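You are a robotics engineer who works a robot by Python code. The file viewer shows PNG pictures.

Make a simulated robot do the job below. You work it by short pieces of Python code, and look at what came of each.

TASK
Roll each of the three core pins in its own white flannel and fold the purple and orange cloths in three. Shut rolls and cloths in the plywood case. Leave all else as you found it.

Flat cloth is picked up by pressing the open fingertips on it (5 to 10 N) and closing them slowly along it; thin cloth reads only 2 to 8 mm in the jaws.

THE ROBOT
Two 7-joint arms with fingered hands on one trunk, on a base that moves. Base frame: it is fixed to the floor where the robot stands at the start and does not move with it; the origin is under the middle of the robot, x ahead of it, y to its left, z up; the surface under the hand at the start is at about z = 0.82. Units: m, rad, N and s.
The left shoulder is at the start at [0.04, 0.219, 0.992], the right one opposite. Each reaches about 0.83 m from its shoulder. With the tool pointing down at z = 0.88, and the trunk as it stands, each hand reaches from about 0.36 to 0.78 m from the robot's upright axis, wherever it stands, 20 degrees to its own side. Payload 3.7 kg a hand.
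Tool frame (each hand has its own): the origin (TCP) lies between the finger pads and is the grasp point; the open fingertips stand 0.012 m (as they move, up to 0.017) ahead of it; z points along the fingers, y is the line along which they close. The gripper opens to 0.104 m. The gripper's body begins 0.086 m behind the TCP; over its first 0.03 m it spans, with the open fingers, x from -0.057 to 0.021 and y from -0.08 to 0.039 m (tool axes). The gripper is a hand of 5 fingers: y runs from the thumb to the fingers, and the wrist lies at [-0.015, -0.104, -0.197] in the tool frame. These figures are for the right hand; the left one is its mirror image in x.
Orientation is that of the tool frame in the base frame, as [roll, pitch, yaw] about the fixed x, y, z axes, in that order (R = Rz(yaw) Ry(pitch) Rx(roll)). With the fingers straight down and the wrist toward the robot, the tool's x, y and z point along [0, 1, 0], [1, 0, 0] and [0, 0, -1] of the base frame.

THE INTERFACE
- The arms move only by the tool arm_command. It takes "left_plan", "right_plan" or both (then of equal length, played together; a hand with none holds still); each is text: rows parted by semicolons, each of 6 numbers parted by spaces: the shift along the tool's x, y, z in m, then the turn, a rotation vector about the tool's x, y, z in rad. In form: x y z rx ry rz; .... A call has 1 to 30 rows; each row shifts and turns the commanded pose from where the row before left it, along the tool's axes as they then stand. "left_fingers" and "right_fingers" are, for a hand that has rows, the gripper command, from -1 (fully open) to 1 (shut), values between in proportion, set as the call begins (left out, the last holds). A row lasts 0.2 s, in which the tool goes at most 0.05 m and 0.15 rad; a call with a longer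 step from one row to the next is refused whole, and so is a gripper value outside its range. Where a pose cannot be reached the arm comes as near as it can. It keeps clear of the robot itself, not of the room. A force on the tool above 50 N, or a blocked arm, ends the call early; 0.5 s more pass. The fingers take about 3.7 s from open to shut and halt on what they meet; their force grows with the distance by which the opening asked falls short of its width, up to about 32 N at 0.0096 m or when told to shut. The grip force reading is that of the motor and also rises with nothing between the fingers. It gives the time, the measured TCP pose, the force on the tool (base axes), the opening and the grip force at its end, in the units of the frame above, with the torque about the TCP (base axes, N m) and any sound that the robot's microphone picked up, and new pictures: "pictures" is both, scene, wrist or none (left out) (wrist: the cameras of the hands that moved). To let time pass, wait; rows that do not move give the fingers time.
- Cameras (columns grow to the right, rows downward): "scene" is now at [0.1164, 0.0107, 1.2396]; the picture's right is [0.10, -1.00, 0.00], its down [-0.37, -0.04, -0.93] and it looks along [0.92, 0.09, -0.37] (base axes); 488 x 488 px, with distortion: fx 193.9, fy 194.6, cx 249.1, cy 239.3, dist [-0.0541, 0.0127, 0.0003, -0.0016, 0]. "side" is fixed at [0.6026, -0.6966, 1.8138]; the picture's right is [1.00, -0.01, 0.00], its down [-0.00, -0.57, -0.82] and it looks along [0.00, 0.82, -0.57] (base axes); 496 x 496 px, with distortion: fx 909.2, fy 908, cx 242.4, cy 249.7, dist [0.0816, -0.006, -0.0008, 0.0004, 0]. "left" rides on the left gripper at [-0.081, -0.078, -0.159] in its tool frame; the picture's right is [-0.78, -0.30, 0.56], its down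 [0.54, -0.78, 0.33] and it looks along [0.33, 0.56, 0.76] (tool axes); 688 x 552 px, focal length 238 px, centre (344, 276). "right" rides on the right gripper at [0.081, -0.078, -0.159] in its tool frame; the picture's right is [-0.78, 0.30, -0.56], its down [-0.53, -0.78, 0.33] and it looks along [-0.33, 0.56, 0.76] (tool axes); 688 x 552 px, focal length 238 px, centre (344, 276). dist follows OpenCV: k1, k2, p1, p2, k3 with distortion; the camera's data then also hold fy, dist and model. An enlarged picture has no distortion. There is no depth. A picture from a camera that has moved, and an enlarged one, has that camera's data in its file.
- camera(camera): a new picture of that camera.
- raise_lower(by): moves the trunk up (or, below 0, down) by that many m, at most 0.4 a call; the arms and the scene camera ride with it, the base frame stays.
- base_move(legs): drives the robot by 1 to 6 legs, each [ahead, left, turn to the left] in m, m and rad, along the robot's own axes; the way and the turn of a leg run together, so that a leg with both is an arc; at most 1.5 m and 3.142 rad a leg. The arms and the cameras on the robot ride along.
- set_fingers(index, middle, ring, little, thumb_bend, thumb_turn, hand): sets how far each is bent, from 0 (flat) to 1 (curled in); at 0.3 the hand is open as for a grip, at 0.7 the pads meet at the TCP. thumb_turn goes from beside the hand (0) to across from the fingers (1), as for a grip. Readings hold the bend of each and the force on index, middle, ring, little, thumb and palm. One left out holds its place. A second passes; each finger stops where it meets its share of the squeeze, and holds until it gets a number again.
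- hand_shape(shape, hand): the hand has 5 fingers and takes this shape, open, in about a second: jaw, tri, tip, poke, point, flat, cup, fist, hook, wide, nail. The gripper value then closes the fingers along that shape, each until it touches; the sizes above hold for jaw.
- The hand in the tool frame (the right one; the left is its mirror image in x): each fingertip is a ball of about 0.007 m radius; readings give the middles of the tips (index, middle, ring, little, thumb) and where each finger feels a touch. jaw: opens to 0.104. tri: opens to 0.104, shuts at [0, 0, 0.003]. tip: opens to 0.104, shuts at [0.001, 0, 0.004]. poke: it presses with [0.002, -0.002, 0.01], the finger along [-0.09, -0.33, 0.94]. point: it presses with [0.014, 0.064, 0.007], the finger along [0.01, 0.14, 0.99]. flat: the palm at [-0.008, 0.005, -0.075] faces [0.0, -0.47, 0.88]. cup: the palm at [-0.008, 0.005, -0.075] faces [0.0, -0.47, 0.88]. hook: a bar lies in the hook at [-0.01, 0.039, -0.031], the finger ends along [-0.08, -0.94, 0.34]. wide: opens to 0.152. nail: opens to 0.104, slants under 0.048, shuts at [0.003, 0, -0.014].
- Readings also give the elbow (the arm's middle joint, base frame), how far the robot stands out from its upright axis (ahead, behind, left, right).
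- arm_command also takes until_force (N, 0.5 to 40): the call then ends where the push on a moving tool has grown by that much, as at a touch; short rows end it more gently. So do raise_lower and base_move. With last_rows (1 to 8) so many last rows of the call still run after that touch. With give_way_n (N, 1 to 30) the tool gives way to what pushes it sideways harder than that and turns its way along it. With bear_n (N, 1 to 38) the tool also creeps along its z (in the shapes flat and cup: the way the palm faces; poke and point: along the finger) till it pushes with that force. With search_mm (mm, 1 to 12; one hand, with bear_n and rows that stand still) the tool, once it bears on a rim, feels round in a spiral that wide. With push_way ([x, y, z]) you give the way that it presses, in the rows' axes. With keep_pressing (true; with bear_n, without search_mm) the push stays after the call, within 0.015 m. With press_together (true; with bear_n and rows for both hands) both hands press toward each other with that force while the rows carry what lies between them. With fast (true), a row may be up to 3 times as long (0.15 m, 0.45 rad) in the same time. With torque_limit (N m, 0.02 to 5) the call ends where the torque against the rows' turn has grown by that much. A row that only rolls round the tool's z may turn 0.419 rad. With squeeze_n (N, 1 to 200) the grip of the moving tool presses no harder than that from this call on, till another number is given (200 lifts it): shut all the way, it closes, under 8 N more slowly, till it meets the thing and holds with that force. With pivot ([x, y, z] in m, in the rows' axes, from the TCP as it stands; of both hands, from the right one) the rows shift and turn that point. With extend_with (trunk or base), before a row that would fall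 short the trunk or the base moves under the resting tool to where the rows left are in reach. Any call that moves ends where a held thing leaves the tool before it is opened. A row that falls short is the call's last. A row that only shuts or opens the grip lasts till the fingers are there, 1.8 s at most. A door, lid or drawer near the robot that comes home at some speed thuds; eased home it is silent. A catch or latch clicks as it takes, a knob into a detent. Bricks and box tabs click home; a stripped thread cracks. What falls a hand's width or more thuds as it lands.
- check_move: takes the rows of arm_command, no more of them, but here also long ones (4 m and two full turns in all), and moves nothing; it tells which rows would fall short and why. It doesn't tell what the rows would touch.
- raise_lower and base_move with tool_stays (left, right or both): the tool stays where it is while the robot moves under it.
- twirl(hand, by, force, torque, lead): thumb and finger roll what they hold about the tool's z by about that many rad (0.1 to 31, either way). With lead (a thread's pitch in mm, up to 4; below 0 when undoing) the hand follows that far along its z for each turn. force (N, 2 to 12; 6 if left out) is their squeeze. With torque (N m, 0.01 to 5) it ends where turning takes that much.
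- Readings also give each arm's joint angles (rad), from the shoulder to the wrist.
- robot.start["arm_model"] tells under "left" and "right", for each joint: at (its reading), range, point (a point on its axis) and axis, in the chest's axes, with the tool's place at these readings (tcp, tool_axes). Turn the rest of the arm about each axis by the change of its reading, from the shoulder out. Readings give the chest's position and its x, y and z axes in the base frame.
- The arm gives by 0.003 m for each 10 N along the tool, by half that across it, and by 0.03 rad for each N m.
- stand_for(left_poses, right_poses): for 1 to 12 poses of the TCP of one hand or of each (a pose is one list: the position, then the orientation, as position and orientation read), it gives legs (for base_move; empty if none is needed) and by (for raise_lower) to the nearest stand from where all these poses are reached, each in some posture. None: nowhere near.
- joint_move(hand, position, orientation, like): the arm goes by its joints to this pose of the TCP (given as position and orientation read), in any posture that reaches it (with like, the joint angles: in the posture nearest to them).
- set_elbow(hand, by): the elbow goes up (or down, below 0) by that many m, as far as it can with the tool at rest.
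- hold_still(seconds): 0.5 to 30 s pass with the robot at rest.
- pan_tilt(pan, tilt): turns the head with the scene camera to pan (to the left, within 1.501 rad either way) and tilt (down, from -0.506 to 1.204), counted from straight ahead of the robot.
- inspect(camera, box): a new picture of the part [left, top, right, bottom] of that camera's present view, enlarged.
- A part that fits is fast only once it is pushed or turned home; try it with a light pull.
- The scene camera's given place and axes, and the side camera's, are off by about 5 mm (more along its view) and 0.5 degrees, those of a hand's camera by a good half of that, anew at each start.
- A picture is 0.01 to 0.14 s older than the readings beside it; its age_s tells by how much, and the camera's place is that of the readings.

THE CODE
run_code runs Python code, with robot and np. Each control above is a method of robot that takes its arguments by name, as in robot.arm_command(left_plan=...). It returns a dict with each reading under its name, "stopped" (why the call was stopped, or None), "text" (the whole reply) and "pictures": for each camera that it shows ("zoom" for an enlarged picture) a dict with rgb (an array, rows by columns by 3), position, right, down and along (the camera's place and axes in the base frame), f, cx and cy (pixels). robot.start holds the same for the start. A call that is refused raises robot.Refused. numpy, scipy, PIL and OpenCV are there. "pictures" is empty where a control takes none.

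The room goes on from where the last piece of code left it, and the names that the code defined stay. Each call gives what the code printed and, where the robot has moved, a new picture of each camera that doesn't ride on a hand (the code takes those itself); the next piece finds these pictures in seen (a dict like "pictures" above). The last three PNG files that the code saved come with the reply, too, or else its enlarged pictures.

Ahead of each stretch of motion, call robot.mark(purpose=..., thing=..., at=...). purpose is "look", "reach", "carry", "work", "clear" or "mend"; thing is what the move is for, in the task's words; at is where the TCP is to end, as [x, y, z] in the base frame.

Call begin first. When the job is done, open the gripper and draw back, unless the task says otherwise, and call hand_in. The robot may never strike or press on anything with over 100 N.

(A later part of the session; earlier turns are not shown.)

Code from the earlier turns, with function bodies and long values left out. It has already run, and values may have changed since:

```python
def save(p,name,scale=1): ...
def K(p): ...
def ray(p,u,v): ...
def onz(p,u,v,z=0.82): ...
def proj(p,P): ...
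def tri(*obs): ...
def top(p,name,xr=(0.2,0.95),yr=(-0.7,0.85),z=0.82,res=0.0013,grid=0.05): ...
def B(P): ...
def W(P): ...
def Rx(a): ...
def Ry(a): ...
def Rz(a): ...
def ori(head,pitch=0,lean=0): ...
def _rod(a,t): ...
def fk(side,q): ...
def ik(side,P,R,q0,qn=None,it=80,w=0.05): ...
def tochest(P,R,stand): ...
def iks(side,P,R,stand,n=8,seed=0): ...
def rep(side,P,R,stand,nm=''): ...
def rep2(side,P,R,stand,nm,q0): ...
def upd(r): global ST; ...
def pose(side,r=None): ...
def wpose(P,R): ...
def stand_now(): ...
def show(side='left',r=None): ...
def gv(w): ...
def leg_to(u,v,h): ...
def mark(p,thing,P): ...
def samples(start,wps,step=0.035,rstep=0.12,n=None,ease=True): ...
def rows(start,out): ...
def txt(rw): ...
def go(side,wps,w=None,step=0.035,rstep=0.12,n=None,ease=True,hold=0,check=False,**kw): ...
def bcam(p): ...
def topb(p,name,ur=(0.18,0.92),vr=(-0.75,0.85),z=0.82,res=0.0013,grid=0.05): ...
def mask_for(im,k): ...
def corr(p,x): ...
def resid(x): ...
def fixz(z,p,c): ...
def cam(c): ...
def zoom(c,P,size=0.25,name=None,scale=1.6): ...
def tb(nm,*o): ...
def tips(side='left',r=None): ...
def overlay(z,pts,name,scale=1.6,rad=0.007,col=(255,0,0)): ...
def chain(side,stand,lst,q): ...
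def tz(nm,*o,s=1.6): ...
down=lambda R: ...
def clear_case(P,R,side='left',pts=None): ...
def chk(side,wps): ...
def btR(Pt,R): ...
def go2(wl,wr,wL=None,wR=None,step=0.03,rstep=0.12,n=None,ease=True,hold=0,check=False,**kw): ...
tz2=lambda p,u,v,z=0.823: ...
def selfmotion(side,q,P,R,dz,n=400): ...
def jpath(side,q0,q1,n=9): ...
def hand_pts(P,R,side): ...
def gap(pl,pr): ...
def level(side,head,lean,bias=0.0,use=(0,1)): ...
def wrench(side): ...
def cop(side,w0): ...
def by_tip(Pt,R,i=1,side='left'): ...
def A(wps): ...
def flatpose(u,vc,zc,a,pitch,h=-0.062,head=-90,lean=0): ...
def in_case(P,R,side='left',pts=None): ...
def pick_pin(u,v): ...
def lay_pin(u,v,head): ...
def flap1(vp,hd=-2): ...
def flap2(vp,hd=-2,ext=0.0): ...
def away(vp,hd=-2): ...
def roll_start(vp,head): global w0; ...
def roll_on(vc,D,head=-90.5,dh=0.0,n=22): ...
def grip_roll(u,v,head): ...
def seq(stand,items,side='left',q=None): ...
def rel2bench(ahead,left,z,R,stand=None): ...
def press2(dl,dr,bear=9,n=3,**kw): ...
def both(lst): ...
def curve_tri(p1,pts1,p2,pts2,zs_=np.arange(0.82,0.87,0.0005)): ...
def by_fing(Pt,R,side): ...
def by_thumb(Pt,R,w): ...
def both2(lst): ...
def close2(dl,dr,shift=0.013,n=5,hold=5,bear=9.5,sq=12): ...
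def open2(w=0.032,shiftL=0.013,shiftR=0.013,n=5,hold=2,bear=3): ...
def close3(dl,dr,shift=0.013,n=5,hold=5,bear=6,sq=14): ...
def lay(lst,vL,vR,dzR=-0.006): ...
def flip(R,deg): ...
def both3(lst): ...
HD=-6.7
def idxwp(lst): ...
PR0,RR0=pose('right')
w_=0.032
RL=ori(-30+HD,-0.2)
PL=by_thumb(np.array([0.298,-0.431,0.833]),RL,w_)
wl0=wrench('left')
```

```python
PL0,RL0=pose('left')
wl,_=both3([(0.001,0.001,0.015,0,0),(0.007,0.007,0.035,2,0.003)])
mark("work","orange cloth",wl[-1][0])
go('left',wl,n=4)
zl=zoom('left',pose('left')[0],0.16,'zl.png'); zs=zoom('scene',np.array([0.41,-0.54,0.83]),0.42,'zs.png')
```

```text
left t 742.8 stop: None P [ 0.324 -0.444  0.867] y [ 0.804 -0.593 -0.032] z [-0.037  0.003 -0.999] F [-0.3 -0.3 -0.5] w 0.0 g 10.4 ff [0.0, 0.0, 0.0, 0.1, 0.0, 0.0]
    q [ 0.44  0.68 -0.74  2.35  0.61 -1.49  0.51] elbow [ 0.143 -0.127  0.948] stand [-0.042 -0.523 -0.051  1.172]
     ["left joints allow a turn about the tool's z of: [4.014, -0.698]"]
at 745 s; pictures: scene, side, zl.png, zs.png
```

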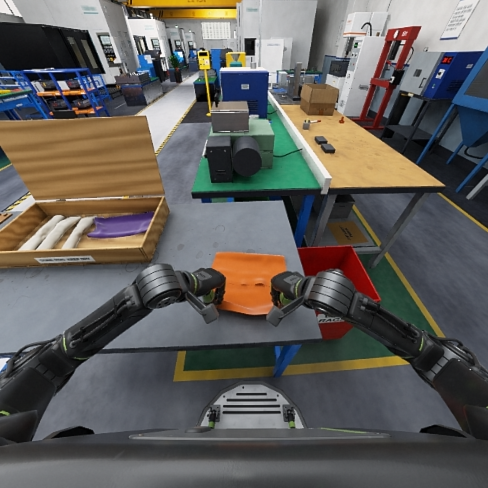

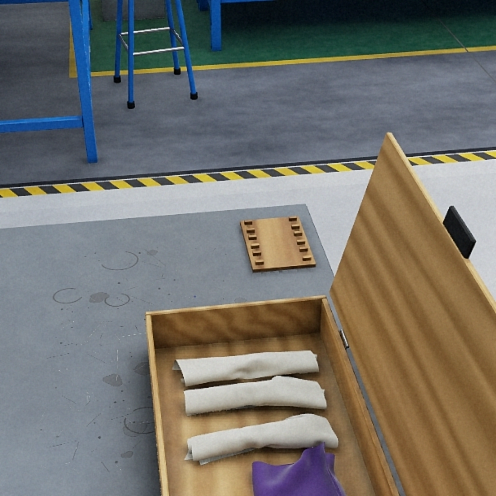

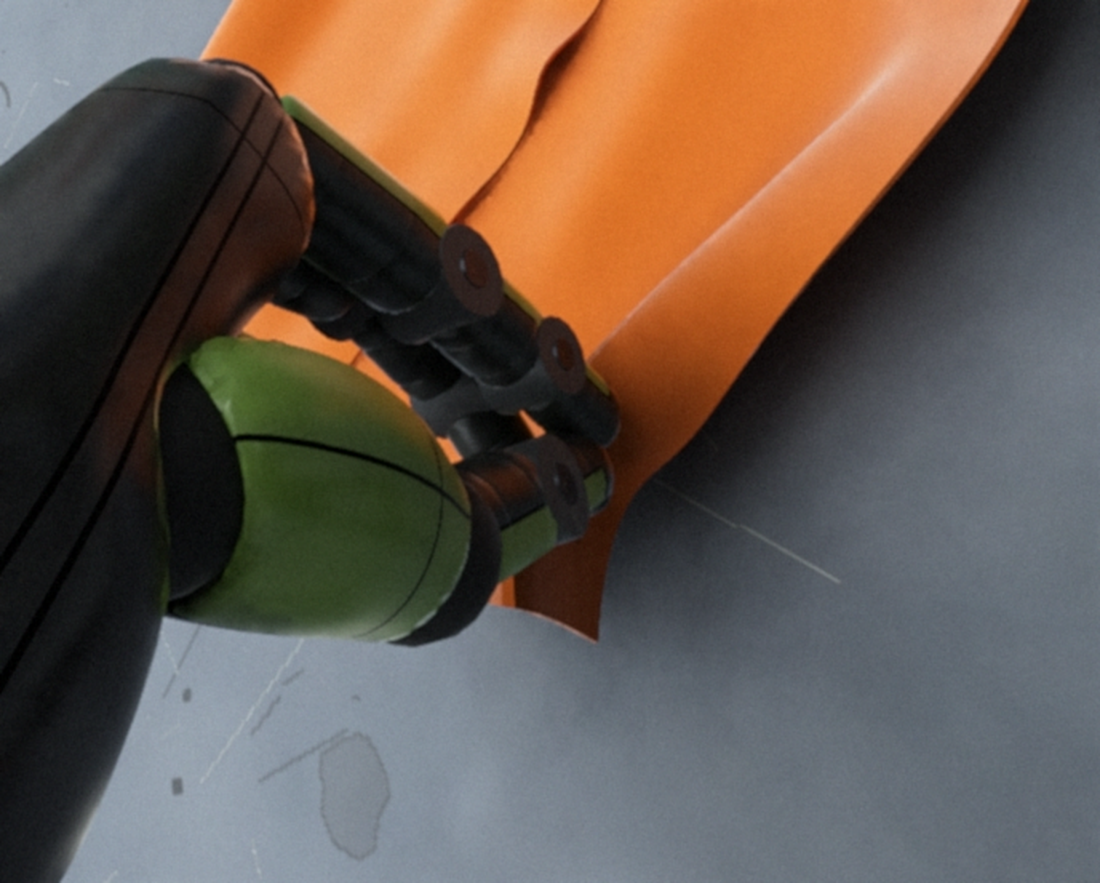

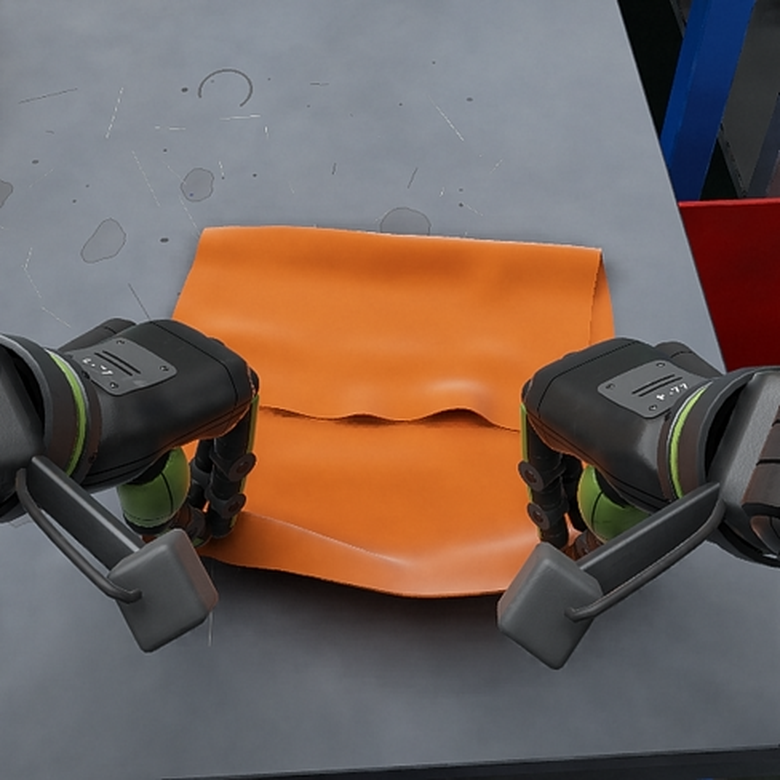

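```python
print([B(onz(zs,x/1.6,y/1.6,0.825)).round(3) for x,y in [(262,405),(330,418),(410,421),(518,431)]],[B(onz(zs,x/1.6,y/1.6,0.832)).round(3) for x,y in [(203,227),(280,226),(400,235),(530,241),(601,249)]])
print(pose('left')[0],pose('right')[0],PL0,PR0)
print([B(onz(zs,x/1.6,y/1.6,0.824)).round(3) for x,y in [(172,320),(612,335),(592,335)]])
```

```text
[array([ 0.406, -0.468,  0.825]), array([ 0.396, -0.505,  0.825]), array([ 0.392, -0.549,  0.825]), array([ 0.382, -0.607,  0.825])] [array([ 0.53 , -0.428,  0.832]), array([ 0.528, -0.476,  0.832]), array([ 0.517, -0.55 ,  0.832]), array([ 0.508, -0.629,  0.832]), array([ 0.499, -0.672,  0.832])]
[ 0.324 -0.444  0.867] [ 0.307 -0.62   0.862] [ 0.317 -0.446  0.836] [ 0.3   -0.616  0.832]
[array([ 0.466, -0.413,  0.824]), array([ 0.442, -0.669,  0.824]), array([ 0.443, -0.657,  0.824])]
at 745 s; pictures: none, as the robot has not moved
```

```python
rL,rR=0.086,0.079
def arcpt(th,fl,dv): 
    c=1-np.cos(np.radians(th)); return (rL*c,rR*c,0.081*np.sin(np.radians(th)),fl,dv)
lst=[arcpt(50,10,0.005),arcpt(90,26,0.006),arcpt(130,43,0.006),(0.168,0.155,0.022,52,0.006)]
wl,wr=both3(lst)
print(go2(wl,wr,n=14,check=True)); print(gap(wl[-1],wr[-1]))
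for s_,w in (('left',wl[-1]),('right',wr[-1])):
    A_,r_=hand_pts(*w,s_); k=(A_[:,2]-r_).argmin(); print(s_,w[0],k,(A_[:,2]-r_).min().round(3))
```

```text
every row is in reach
left fingertips at the last pose, as now bent (base frame): [[0.542, -0.393, 0.858], [0.546, -0.377, 0.852], [0.602, -0.359, 0.892], [0.608, -0.348, 0.891], [0.54, -0.384, 0.862]]
right fingertips at the last pose, as now bent (base frame): [[0.535, -0.557, 0.852], [0.542, -0.572, 0.844], [0.597, -0.59, 0.888], [0.605, -0.601, 0.887], [0.532, -0.572, 0.858]]
(0.076, 30, 30)
left [ 0.485 -0.459  0.858] 1 0.829
right [ 0.453 -0.641  0.854] 1 0.825
at 745 s; pictures: scene, side
```

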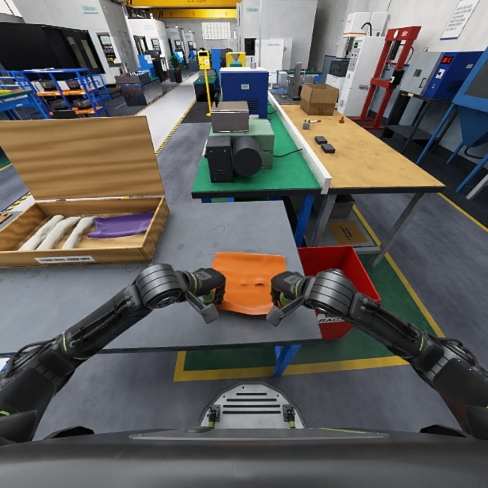

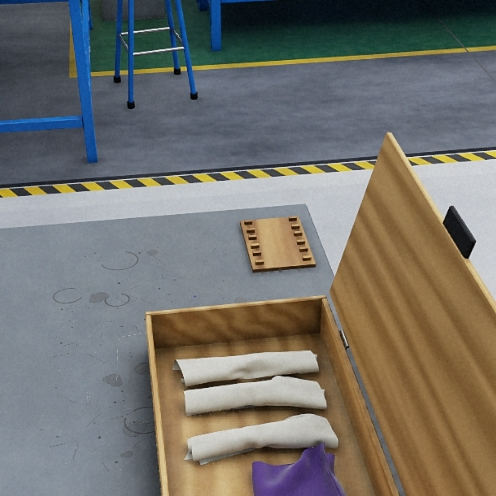

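```python
lst=[arcpt(50,10,0.005),arcpt(90,26,0.006),arcpt(130,43,0.006),(0.166,0.153,0.027,52,0.006)]
wl,wr=both3(lst)
mark("work","orange cloth",wl[-1][0])
go2(wl,wr,n=14)
zl=zoom('left',np.array([0.46,-0.5,0.84]),0.26,'zl.png'); zr=zoom('right',np.array([0.44,-0.6,0.84]),0.26,'zr.png'); zs=zoom('scene',np.array([0.45,-0.55,0.83]),0.36,'zs.png')
```

```text
left t 748.4 stop: None P [ 0.484 -0.459  0.863] y [ 0.474 -0.552 -0.686] z [-0.78   0.098 -0.618] F [-0.9 -1.6 -2.4] w 0.0 g 9.6 ff [0.0, 0.0, 0.0, 0.0, 0.0, 0.1]
    q [ 1.22  0.08 -0.92  0.52  1.25 -1.76 -0.09] elbow [ 0.313 -0.315  1.075] stand [-0.042 -0.523 -0.051  1.172]
     ["left joints allow a turn about the tool's z of: [0.175, -1.047]", "right joints allow a turn about the tool's z of: [1.222, -0.524]"]
right t 748.4 stop: None P [ 0.451 -0.641  0.859] y [ 0.585  0.43  -0.687] z [-0.785  0.09  -0.613] F [-0.7 -2.9 -0.8] w 0.0 g 9.8 ff [0.0, 0.0, 0.0, 0.0, 0.1, 0.0]
    q [ 1.08  0.22 -0.86  0.87  1.26 -1.78  0.19] elbow [ 0.268 -0.814  1.037] stand [-0.042 -0.523 -0.051  1.172]
     ["left joints allow a turn about the tool's z of: [0.175, -1.047]", "right joints allow a turn about the tool's z of: [1.222, -0.524]"]
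at 753 s; pictures: scene, side, zl.png, zr.png, zs.png
```

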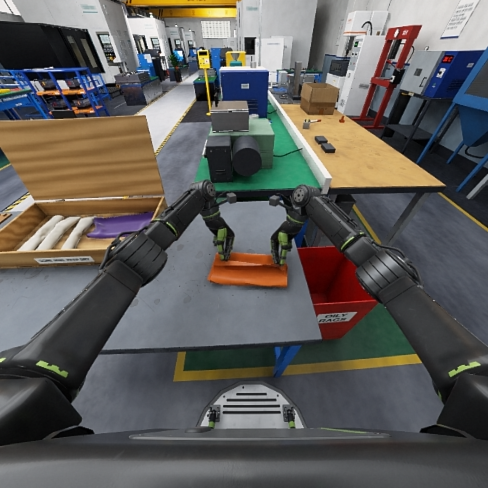

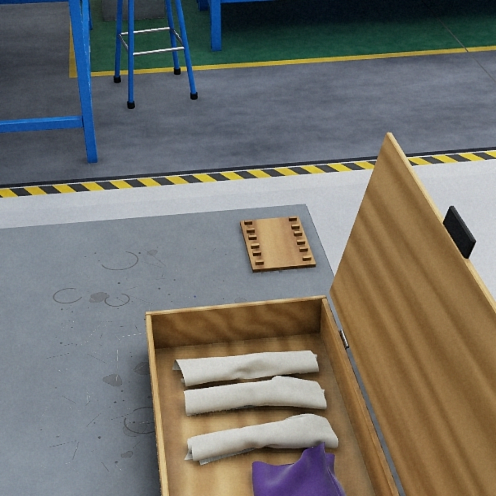

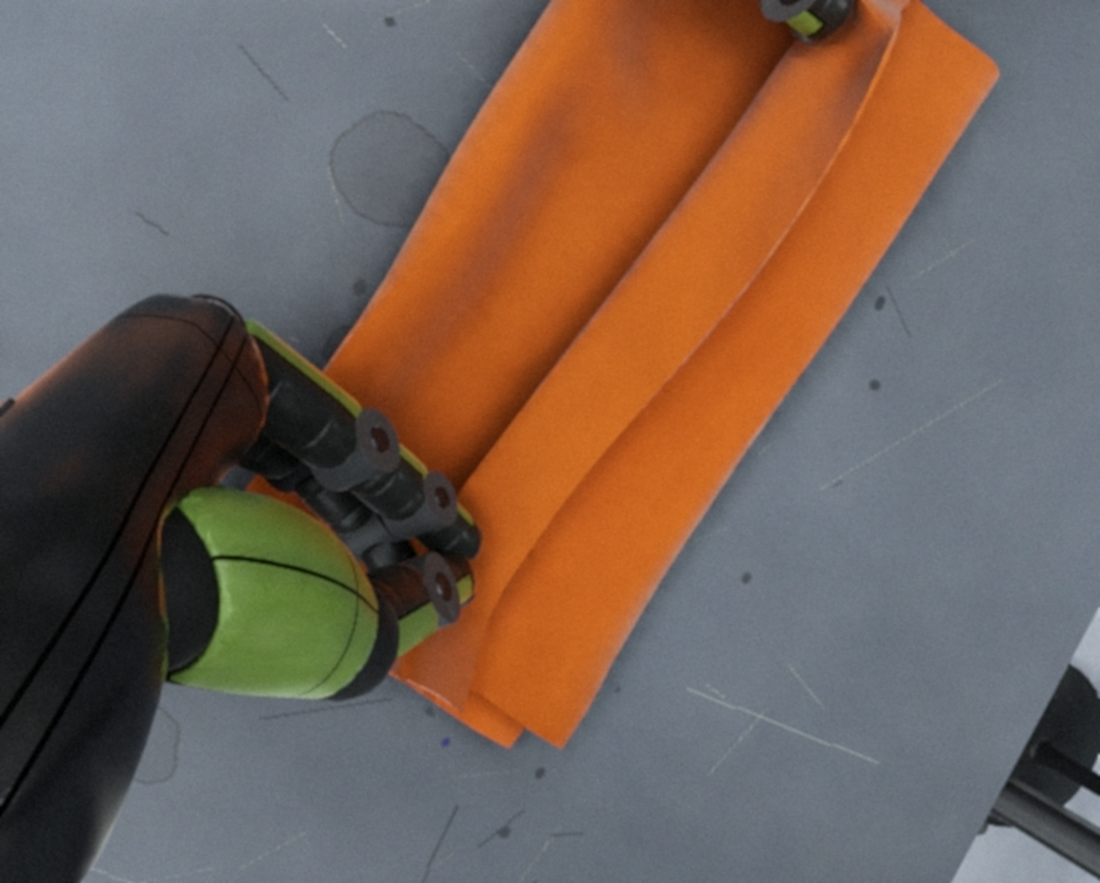

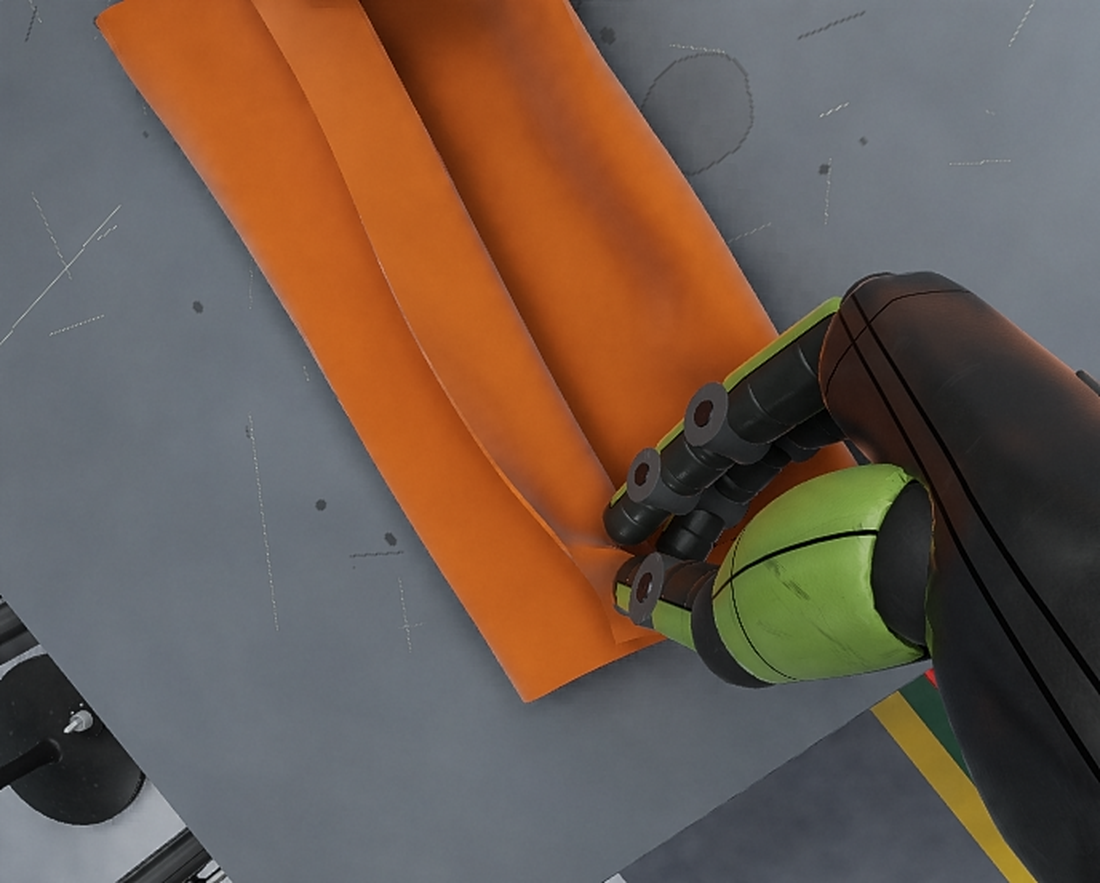

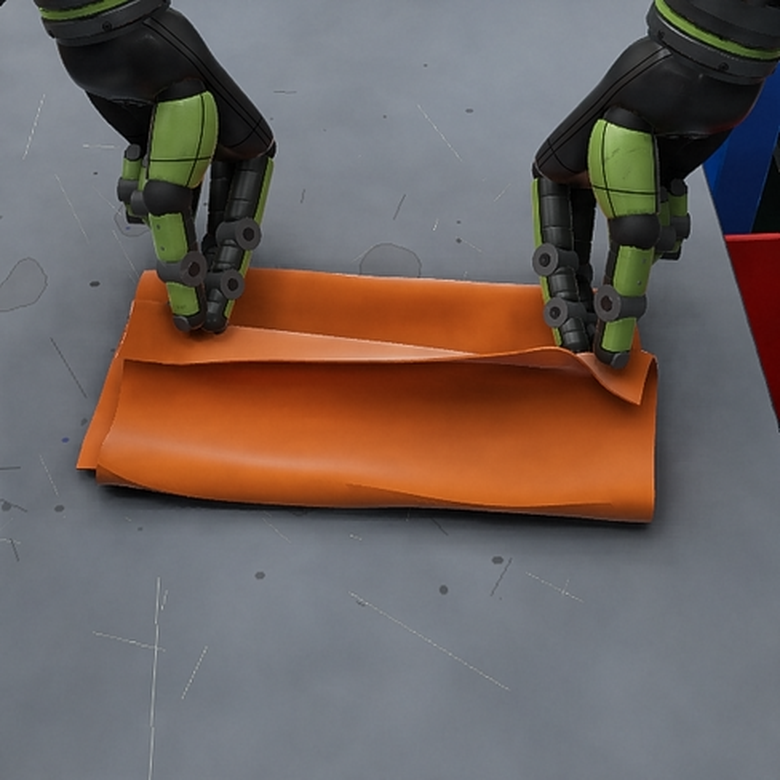

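```python
print([B(onz(zs,x/1.6,y/1.6,0.826)).round(3) for x,y in [(97,482),(350,505),(652,520),(78,468)]],[B(onz(zs,x/1.6,y/1.6,0.832)).round(3) for x,y in [(145,271),(400,276),(540,286)]])
print([B(onz(zl,x/1.6,y/1.6,0.835)).round(3) for x,y in [(560,747),(720,490),(998,72)]],[B(onz(zr,x/1.6,y/1.6,0.829)).round(3) for x,y in [(527,702),(310,350),(97,22)]])
```

```text
[array([ 0.41 , -0.416,  0.826]), array([ 0.393, -0.529,  0.826]), array([ 0.379, -0.661,  0.826]), array([ 0.418, -0.406,  0.826])] [array([ 0.528, -0.43 ,  0.832]), array([ 0.518, -0.558,  0.832]), array([ 0.507, -0.628,  0.832])]
[array([ 0.41 , -0.414,  0.835]), array([ 0.4  , -0.51 ,  0.835]), array([ 0.38 , -0.664,  0.835])] [array([ 0.374, -0.659,  0.829]), array([ 0.392, -0.526,  0.829]), array([ 0.405, -0.403,  0.829])]
at 753 s; pictures: none, as the robot has not moved
```

```python
wl,wr=both3([(0.185,0.172,0.031,46,0.006),(0.205,0.192,0.034,34,0.006),(0.218,0.205,0.040,22,0.006)])
mark("clear","orange cloth",wl[-1][0])
a={}
for side,w in (('left',wl),('right',wr)):
    s=pose(side); a[side+'_plan']=txt(np.vstack([np.zeros((3,6)),rows(s,samples(s,w,0.03,0.12,7,True))]))
print(robot.check_move(**a)['text'][:80])
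upd(robot.arm_command(**a,left_fingers=gv(0.022),right_fingers=gv(0.022)));show('left');show('right')
zl=zoom('left',np.array([0.47,-0.5,0.84]),0.26,'zl.png'); zr=zoom('right',np.array([0.45,-0.6,0.84]),0.26,'zr.png'); zs=zoom('scene',np.array([0.45,-0.55,0.83]),0.36,'zs.png')
```

```text
every row is in reach
left fingertips at the last pose, as now bent (base frame)
left t 756.7 stop: None P [ 0.533 -0.465  0.877] y [ 0.74  -0.59  -0.323] z [-0.37   0.043 -0.928] F [-0.5 -0.6 -1.2] w 0.0231 g 0.1 ff [0.1, 0.1, 0.0, 0.0, 0.0, 0.1]
    q [ 1.09  0.31 -0.89  1.13  1.09 -1.47  0.07] elbow [ 0.292 -0.241  1.042] stand [-0.042 -0.523 -0.051  1.172]
     ["left joints allow a turn about the tool's z of: [0.698, -1.745]", "right joints allow a turn about the tool's z of: [1.92, -1.047]"]
right t 756.7 stop: None P [ 0.501 -0.646  0.872] y [ 0.853  0.407 -0.328] z [-0.38   0.05  -0.924] F [-0.7 -1.8  0.2] w 0.0236 g 0.1 ff [0.0, 0.1, 0.0, 0.1, 0.0, 0.0]
    q [ 1.01  0.37 -0.86  1.31  1.03 -1.49  0.27] elbow [ 0.245 -0.86   1.023] stand [-0.042 -0.523 -0.051  1.172]
     ["left joints allow a turn about the tool's z of: [0.698, -1.745]", "right joints allow a turn about the tool's z of: [1.92, -1.047]"]
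at 757 s; pictures: scene, side, zl.png, zr.png, zs.png
```

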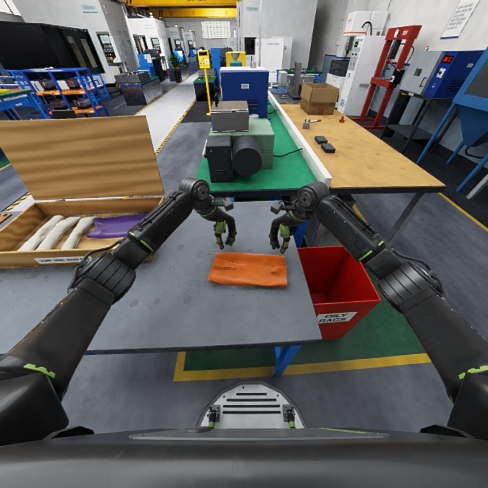

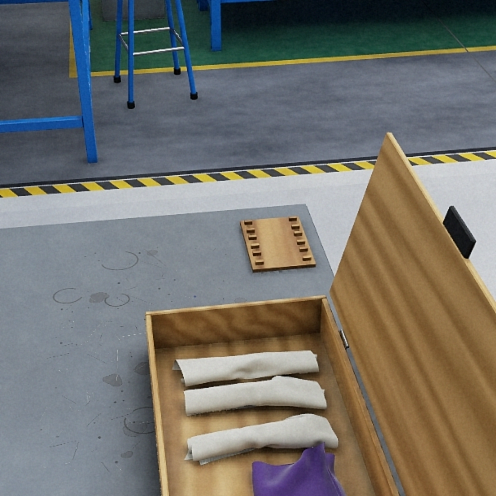

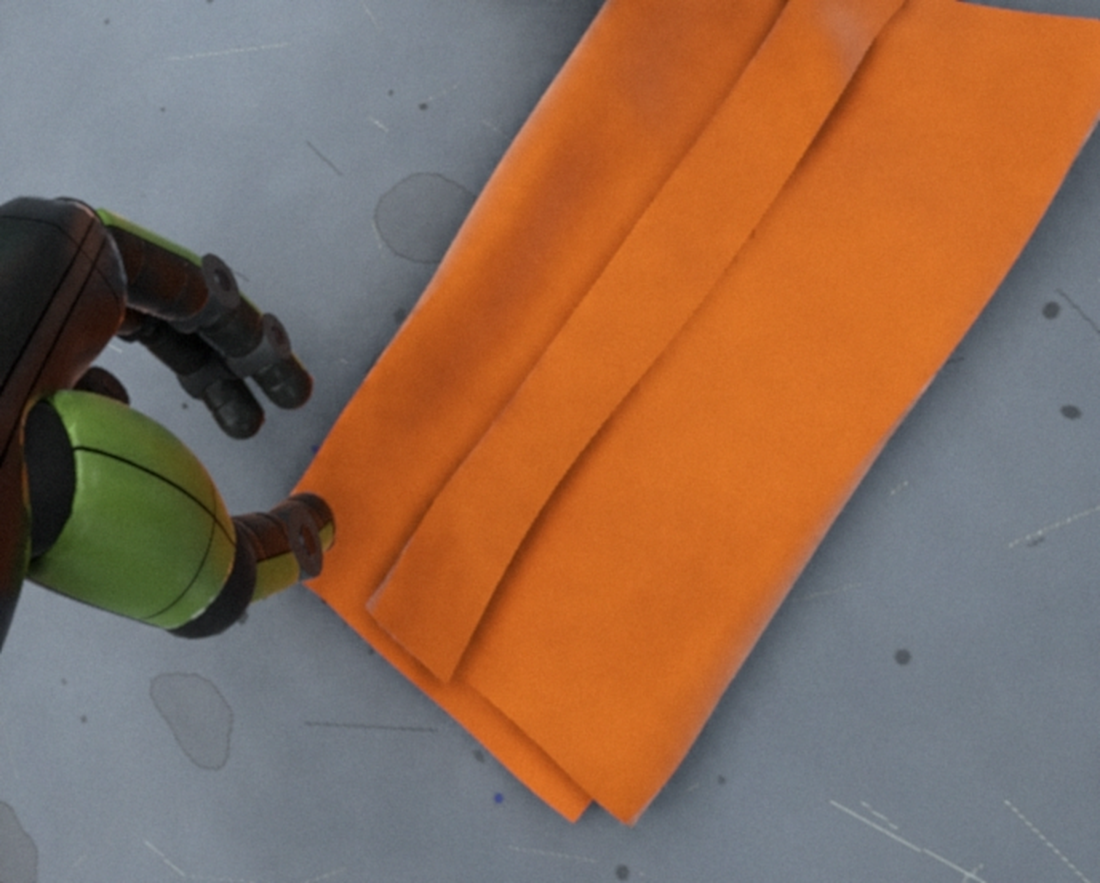

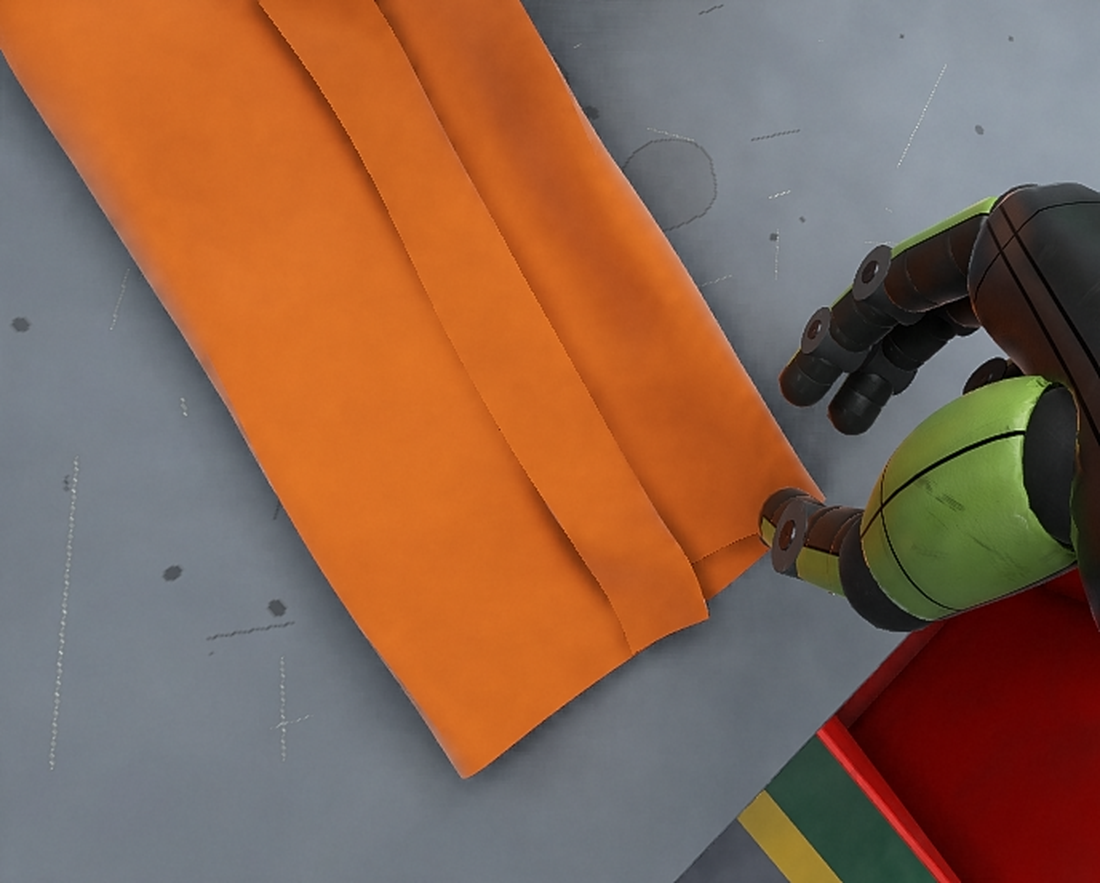

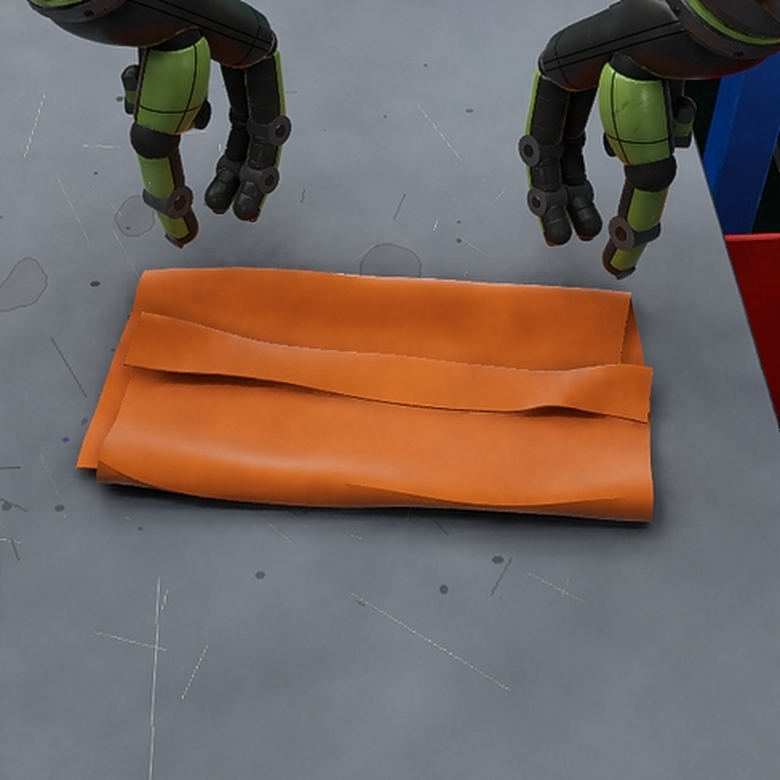

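```python
za=zoom('scene',np.array([0.465,-0.455,0.835]),0.13,'za.png'); zb=zoom('scene',np.array([0.44,-0.63,0.835]),0.13,'zb.png')
eL=[(447,682),(490,600),(540,515),(600,430),(680,330),(760,225),(830,115),(900,5)]
eR=[(260,0),(320,85),(375,180),(430,300),(500,430),(560,525),(600,585),(635,655)]
eS=[(123,365),(200,374),(280,383),(370,402),(450,410),(520,411),(555,405),(600,413),(647,421)]
fS=[(141,313),(200,324),(260,343),(330,351),(400,357),(480,366),(560,370),(610,365),(652,367)]
fL=[(368,605),(440,490),(520,385),(600,275),(690,150),(785,0)]
fR=[(378,0),(440,125),(520,270),(600,410),(660,520),(692,565),(708,617)]
print('edge L');curve_tri(zl,eL,zs,eS); print('fold L');curve_tri(zl,fL,zs,fS)
print('edge R');curve_tri(zr,eR,zs,eS); print('fold R');curve_tri(zr,fR,zs,fS)
tz('flap1 corner',(zl,577,822),(zs,78,468)); tz('stain',(zl,498,798),(zs,66,440)); tz('spot R',(zr,277,608),(zs,497,560)); tz('spot L',(zl,1051,310),(zs,497,560))
```

```text
edge L
[ 0.468 -0.422  0.835] 0.2
[ 0.466 -0.449  0.831] 0.1
[ 0.463 -0.479  0.827] 0.1
[ 0.457 -0.511  0.824] 0.1
[ 0.449 -0.55   0.821] 0.3
[ 0.441 -0.588  0.823] 0.3
[ 0.438 -0.624  0.829] 0.1
[ 0.432 -0.667  0.823] 0.2
fold L
[ 0.497 -0.43   0.837] 0.1
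[ 0.493 -0.471  0.824] 0.3
[ 0.484 -0.513  0.82 ] 1.2
[ 0.476 -0.557  0.82 ] 0.4
[ 0.468 -0.606  0.82 ] 0.5
[ 0.462 -0.658  0.826] 0.2
edge R
[ 0.465 -0.442  0.833] 0.3
[ 0.463 -0.469  0.829] 0.4
[ 0.458 -0.502  0.827] 0.3
[ 0.448 -0.541  0.824] 0.0
[ 0.44  -0.586  0.826] 0.3
[ 0.436 -0.621  0.831] 0.2
[ 0.434 -0.642  0.829] 0.2
[ 0.429 -0.666  0.828] 0.1
fold R
[ 0.492 -0.457  0.833] 0.3
[ 0.484 -0.496  0.825] 0.3
[ 0.474 -0.548  0.824] 0.2
[ 0.466 -0.6    0.823] 0.2
[ 0.459 -0.639  0.829] 0.3
[ 0.458 -0.656  0.831] 0.0
[ 0.453 -0.67   0.837] 0.1
flap1 corner [ 0.419 -0.405  0.825] [0.001, 0.001]
stain [ 0.439 -0.396  0.818] [0.0013, 0.0013]
spot R [ 0.365 -0.59   0.822] [0.0013, 0.0013]
spot L [ 0.367 -0.592  0.819] [0.0009, 0.0009]
at 757 s; pictures: za.png, zb.png
```

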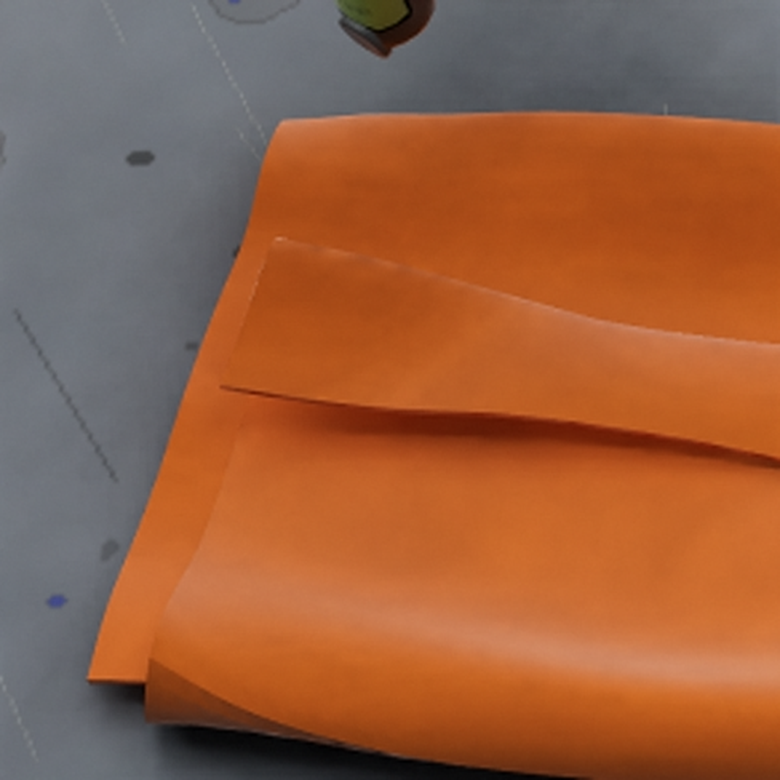

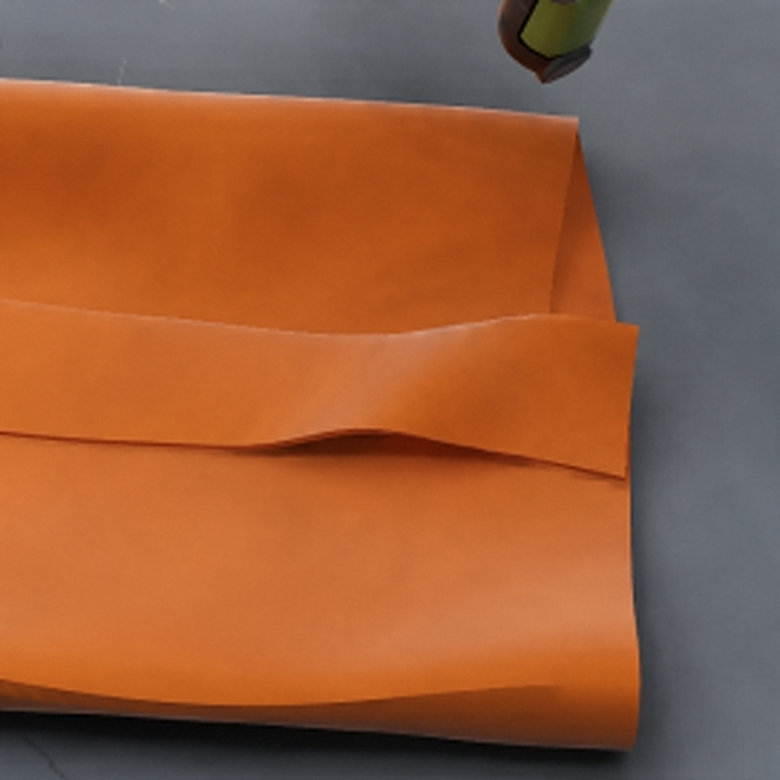

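```python
offT=np.array([0,-0.033,0.003])
def thwp(lst): return [(np.array(p)-ori(h,pt)@offT,ori(h,pt)) for p,h,pt in lst]
wl=thwp([((0.49,-0.452,0.882),-32,0),((0.455,-0.451,0.866),-26,-22),((0.451,-0.451,0.850),-24,-28),((0.451,-0.451,0.838),-24,-28)])
RP=ori(62,-15); PP=np.array([0.404,-0.640,0.843])
wr=[(np.array([0.47,-0.645,0.882]),ori(35,8)),(np.array([0.42,-0.642,0.876]),ori(55,-10)),(PP+[0,0,0.015],RP),(PP,RP)]
print(go2(wl,wr,n=12,check=True))
print(gap(wl[-1],wr[-1]))
for v in (-0.5,-0.53,-0.56,-0.58,-0.6):
    u=np.interp(-v,[0.43,0.47,0.51,0.55,0.6,0.64],[0.498,0.493,0.484,0.476,0.468,0.461])-0.005
    w=thwp([((u,v,0.837),-30,-20)])[0]; print(v,gap(w,(PP-[0,0,0.008],RP)))
```

```text
every row is in reach
left fingertips at the last pose, as now bent (base frame): [[0.554, -0.402, 0.861], [0.559, -0.385, 0.861], [0.515, -0.356, 0.901], [0.514, -0.345, 0.907], [0.524, -0.384, 0.844]]
right fingertips at the last pose, as now bent (base frame): [[0.49, -0.554, 0.844], [0.508, -0.559, 0.844], [0.509, -0.602, 0.895], [0.518, -0.608, 0.901], [0.486, -0.591, 0.835]]
(0.124, 3, 4)
-0.5 (0.098, 3, 4)
-0.53 (0.077, 3, 4)
-0.56 (0.047, 13, 4)
-0.58 (0.028, 13, 4)
-0.6 (0.009, 13, 4)
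at 757 s; pictures: scene, side
```

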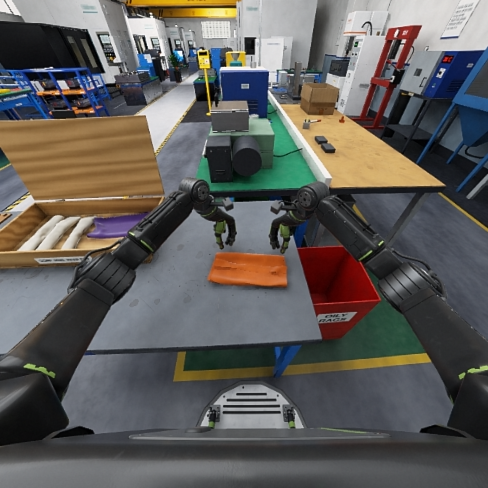

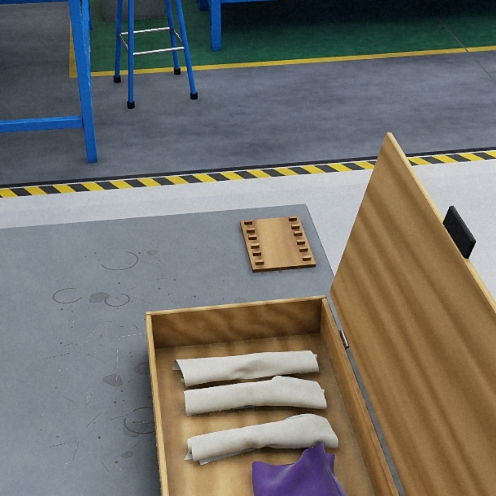

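```python
RP=ori(60,-26); PP=np.array([0.406,-0.640,0.845])
wr=[(np.array([0.47,-0.645,0.882]),ori(35,5)),(np.array([0.42,-0.642,0.876]),ori(52,-18)),(PP+[0,0,0.015],RP),(PP,RP)]
print(go2(wl,wr,n=12,check=True)[:60])
mark("mend","orange cloth",wl[-1][0])
go2(wl,wr,n=12,wL=0.05,wR=0.012)
P,R=pose('right')
go('right',[(P+[0,0,-0.014],R)],n=4,ease=False,until_force=2.5)
upd(robot.arm_command(right_plan='0 0 0 0 0 0;0 0 0 0 0 0',bear_n=3,keep_pressing=True,push_way=list(pose('right')[1].T@np.array([0,0,-1.])))); show('right')
t=tips('left');print(t,tips('right'))
zl=zoom('left',t[4]+[0.01,0,0],0.14,'zl.png'); zr=zoom('right',t[4]+[0.01,0,0],0.12,'zr.png'); zs=zoom('scene',np.array([0.45,-0.55,0.83]),0.36,'zs.png')
```

```text
every row is in reach
left fingertips at the last pose, as n
left t 760.3 stop: None P [ 0.477 -0.463  0.856] y [ 0.809 -0.356  0.468] z [ 0.431 -0.182 -0.884] F [-0.5  0.6  0.8] w 0.0496 g 0.1 ff [0.0, 0.1, 0.0, 0.1, 0.0, 0.0]
    q [ 0.42  0.62 -0.82  2.    0.04 -0.86  0.78] elbow [ 0.141 -0.142  0.935] stand [-0.042 -0.523 -0.051  1.171]
     ["left joints allow a turn about the tool's z of: [0.873, -1.396]", "right joints allow a turn about the tool's z of: [2.269, -3.142]"]
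right t 760.3 stop: None P [ 0.406 -0.639  0.845] y [0.456 0.777 0.434] z [ 0.222  0.372 -0.901] F [-0.2  1.8  0.5] w 0.0112 g 0.1 ff [0.1, 0.1, 0.0, 0.0, 0.0, 0.0]
    q [ 0.49  0.84 -0.81  1.88  1.45 -0.6  -0.62] elbow [ 0.093 -0.98   0.982] stand [-0.042 -0.523 -0.051  1.171]
     ["left joints allow a turn about the tool's z of: [0.873, -1.396]", "right joints allow a turn about the tool's z of: [2.269, -3.142]"]
right t 761.6 stop: stopped in row 4 (right hand): the force on the tool changed by as much as was asked; the commanded pose now lies on the row's line, as far along as the tool got P [ 0.406 -0.639  0.839] y [0.456 0.777 0.434] z [ 0.222  0.372 -0.901] F [-0.2  2.1  1.4] w 0.0139 g 0.0 ff [0.1, 0.0, 0.0, 0.0, 0.1, 0.1]
    q [ 0.48  0.83 -0.81  1.87  1.46 -0.59 -0.64] elbow [ 0.092 -0.979  0.979] stand [-0.042 -0.523 -0.051  1.171]
     ["right joints allow a turn about the tool's z of: [2.269, -3.142]", "stopped in row 4 (right hand): the force on the tool changed by as much as was asked; the commanded pose now lies on the row's line, as far along as the tool got"]
right t 762.2 stop: None P [ 0.406 -0.64   0.839] y [0.455 0.778 0.434] z [ 0.222  0.373 -0.901] F [-0.1  2.1  2.5] w 0.0124 g 0.1 ff [0.0, 0.0, 0.0, 0.1, 0.1, 0.1]
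    q [ 0.48  0.83 -0.81  1.87  1.46 -0.59 -0.64] elbow [ 0.092 -0.978  0.98 ] stand [-0.042 -0.523 -0.051  1.171]
     ["right joints allow a turn about the tool's z of: [2.269, -3.142]"]
[[ 0.501 -0.482  0.867]
 [ 0.509 -0.467  0.867]
 [ 0.458 -0.428  0.902]
 [ 0.458 -0.415  0.907]
 [ 0.451 -0.452  0.838]] [[ 0.404 -0.625  0.841]
 [ 0.42  -0.632  0.841]
 [ 0.412 -0.679  0.886]
 [ 0.421 -0.687  0.891]
 [ 0.4   -0.65   0.83 ]]
at 762 s; pictures: scene, side, zl.png, zr.png, zs.png
```

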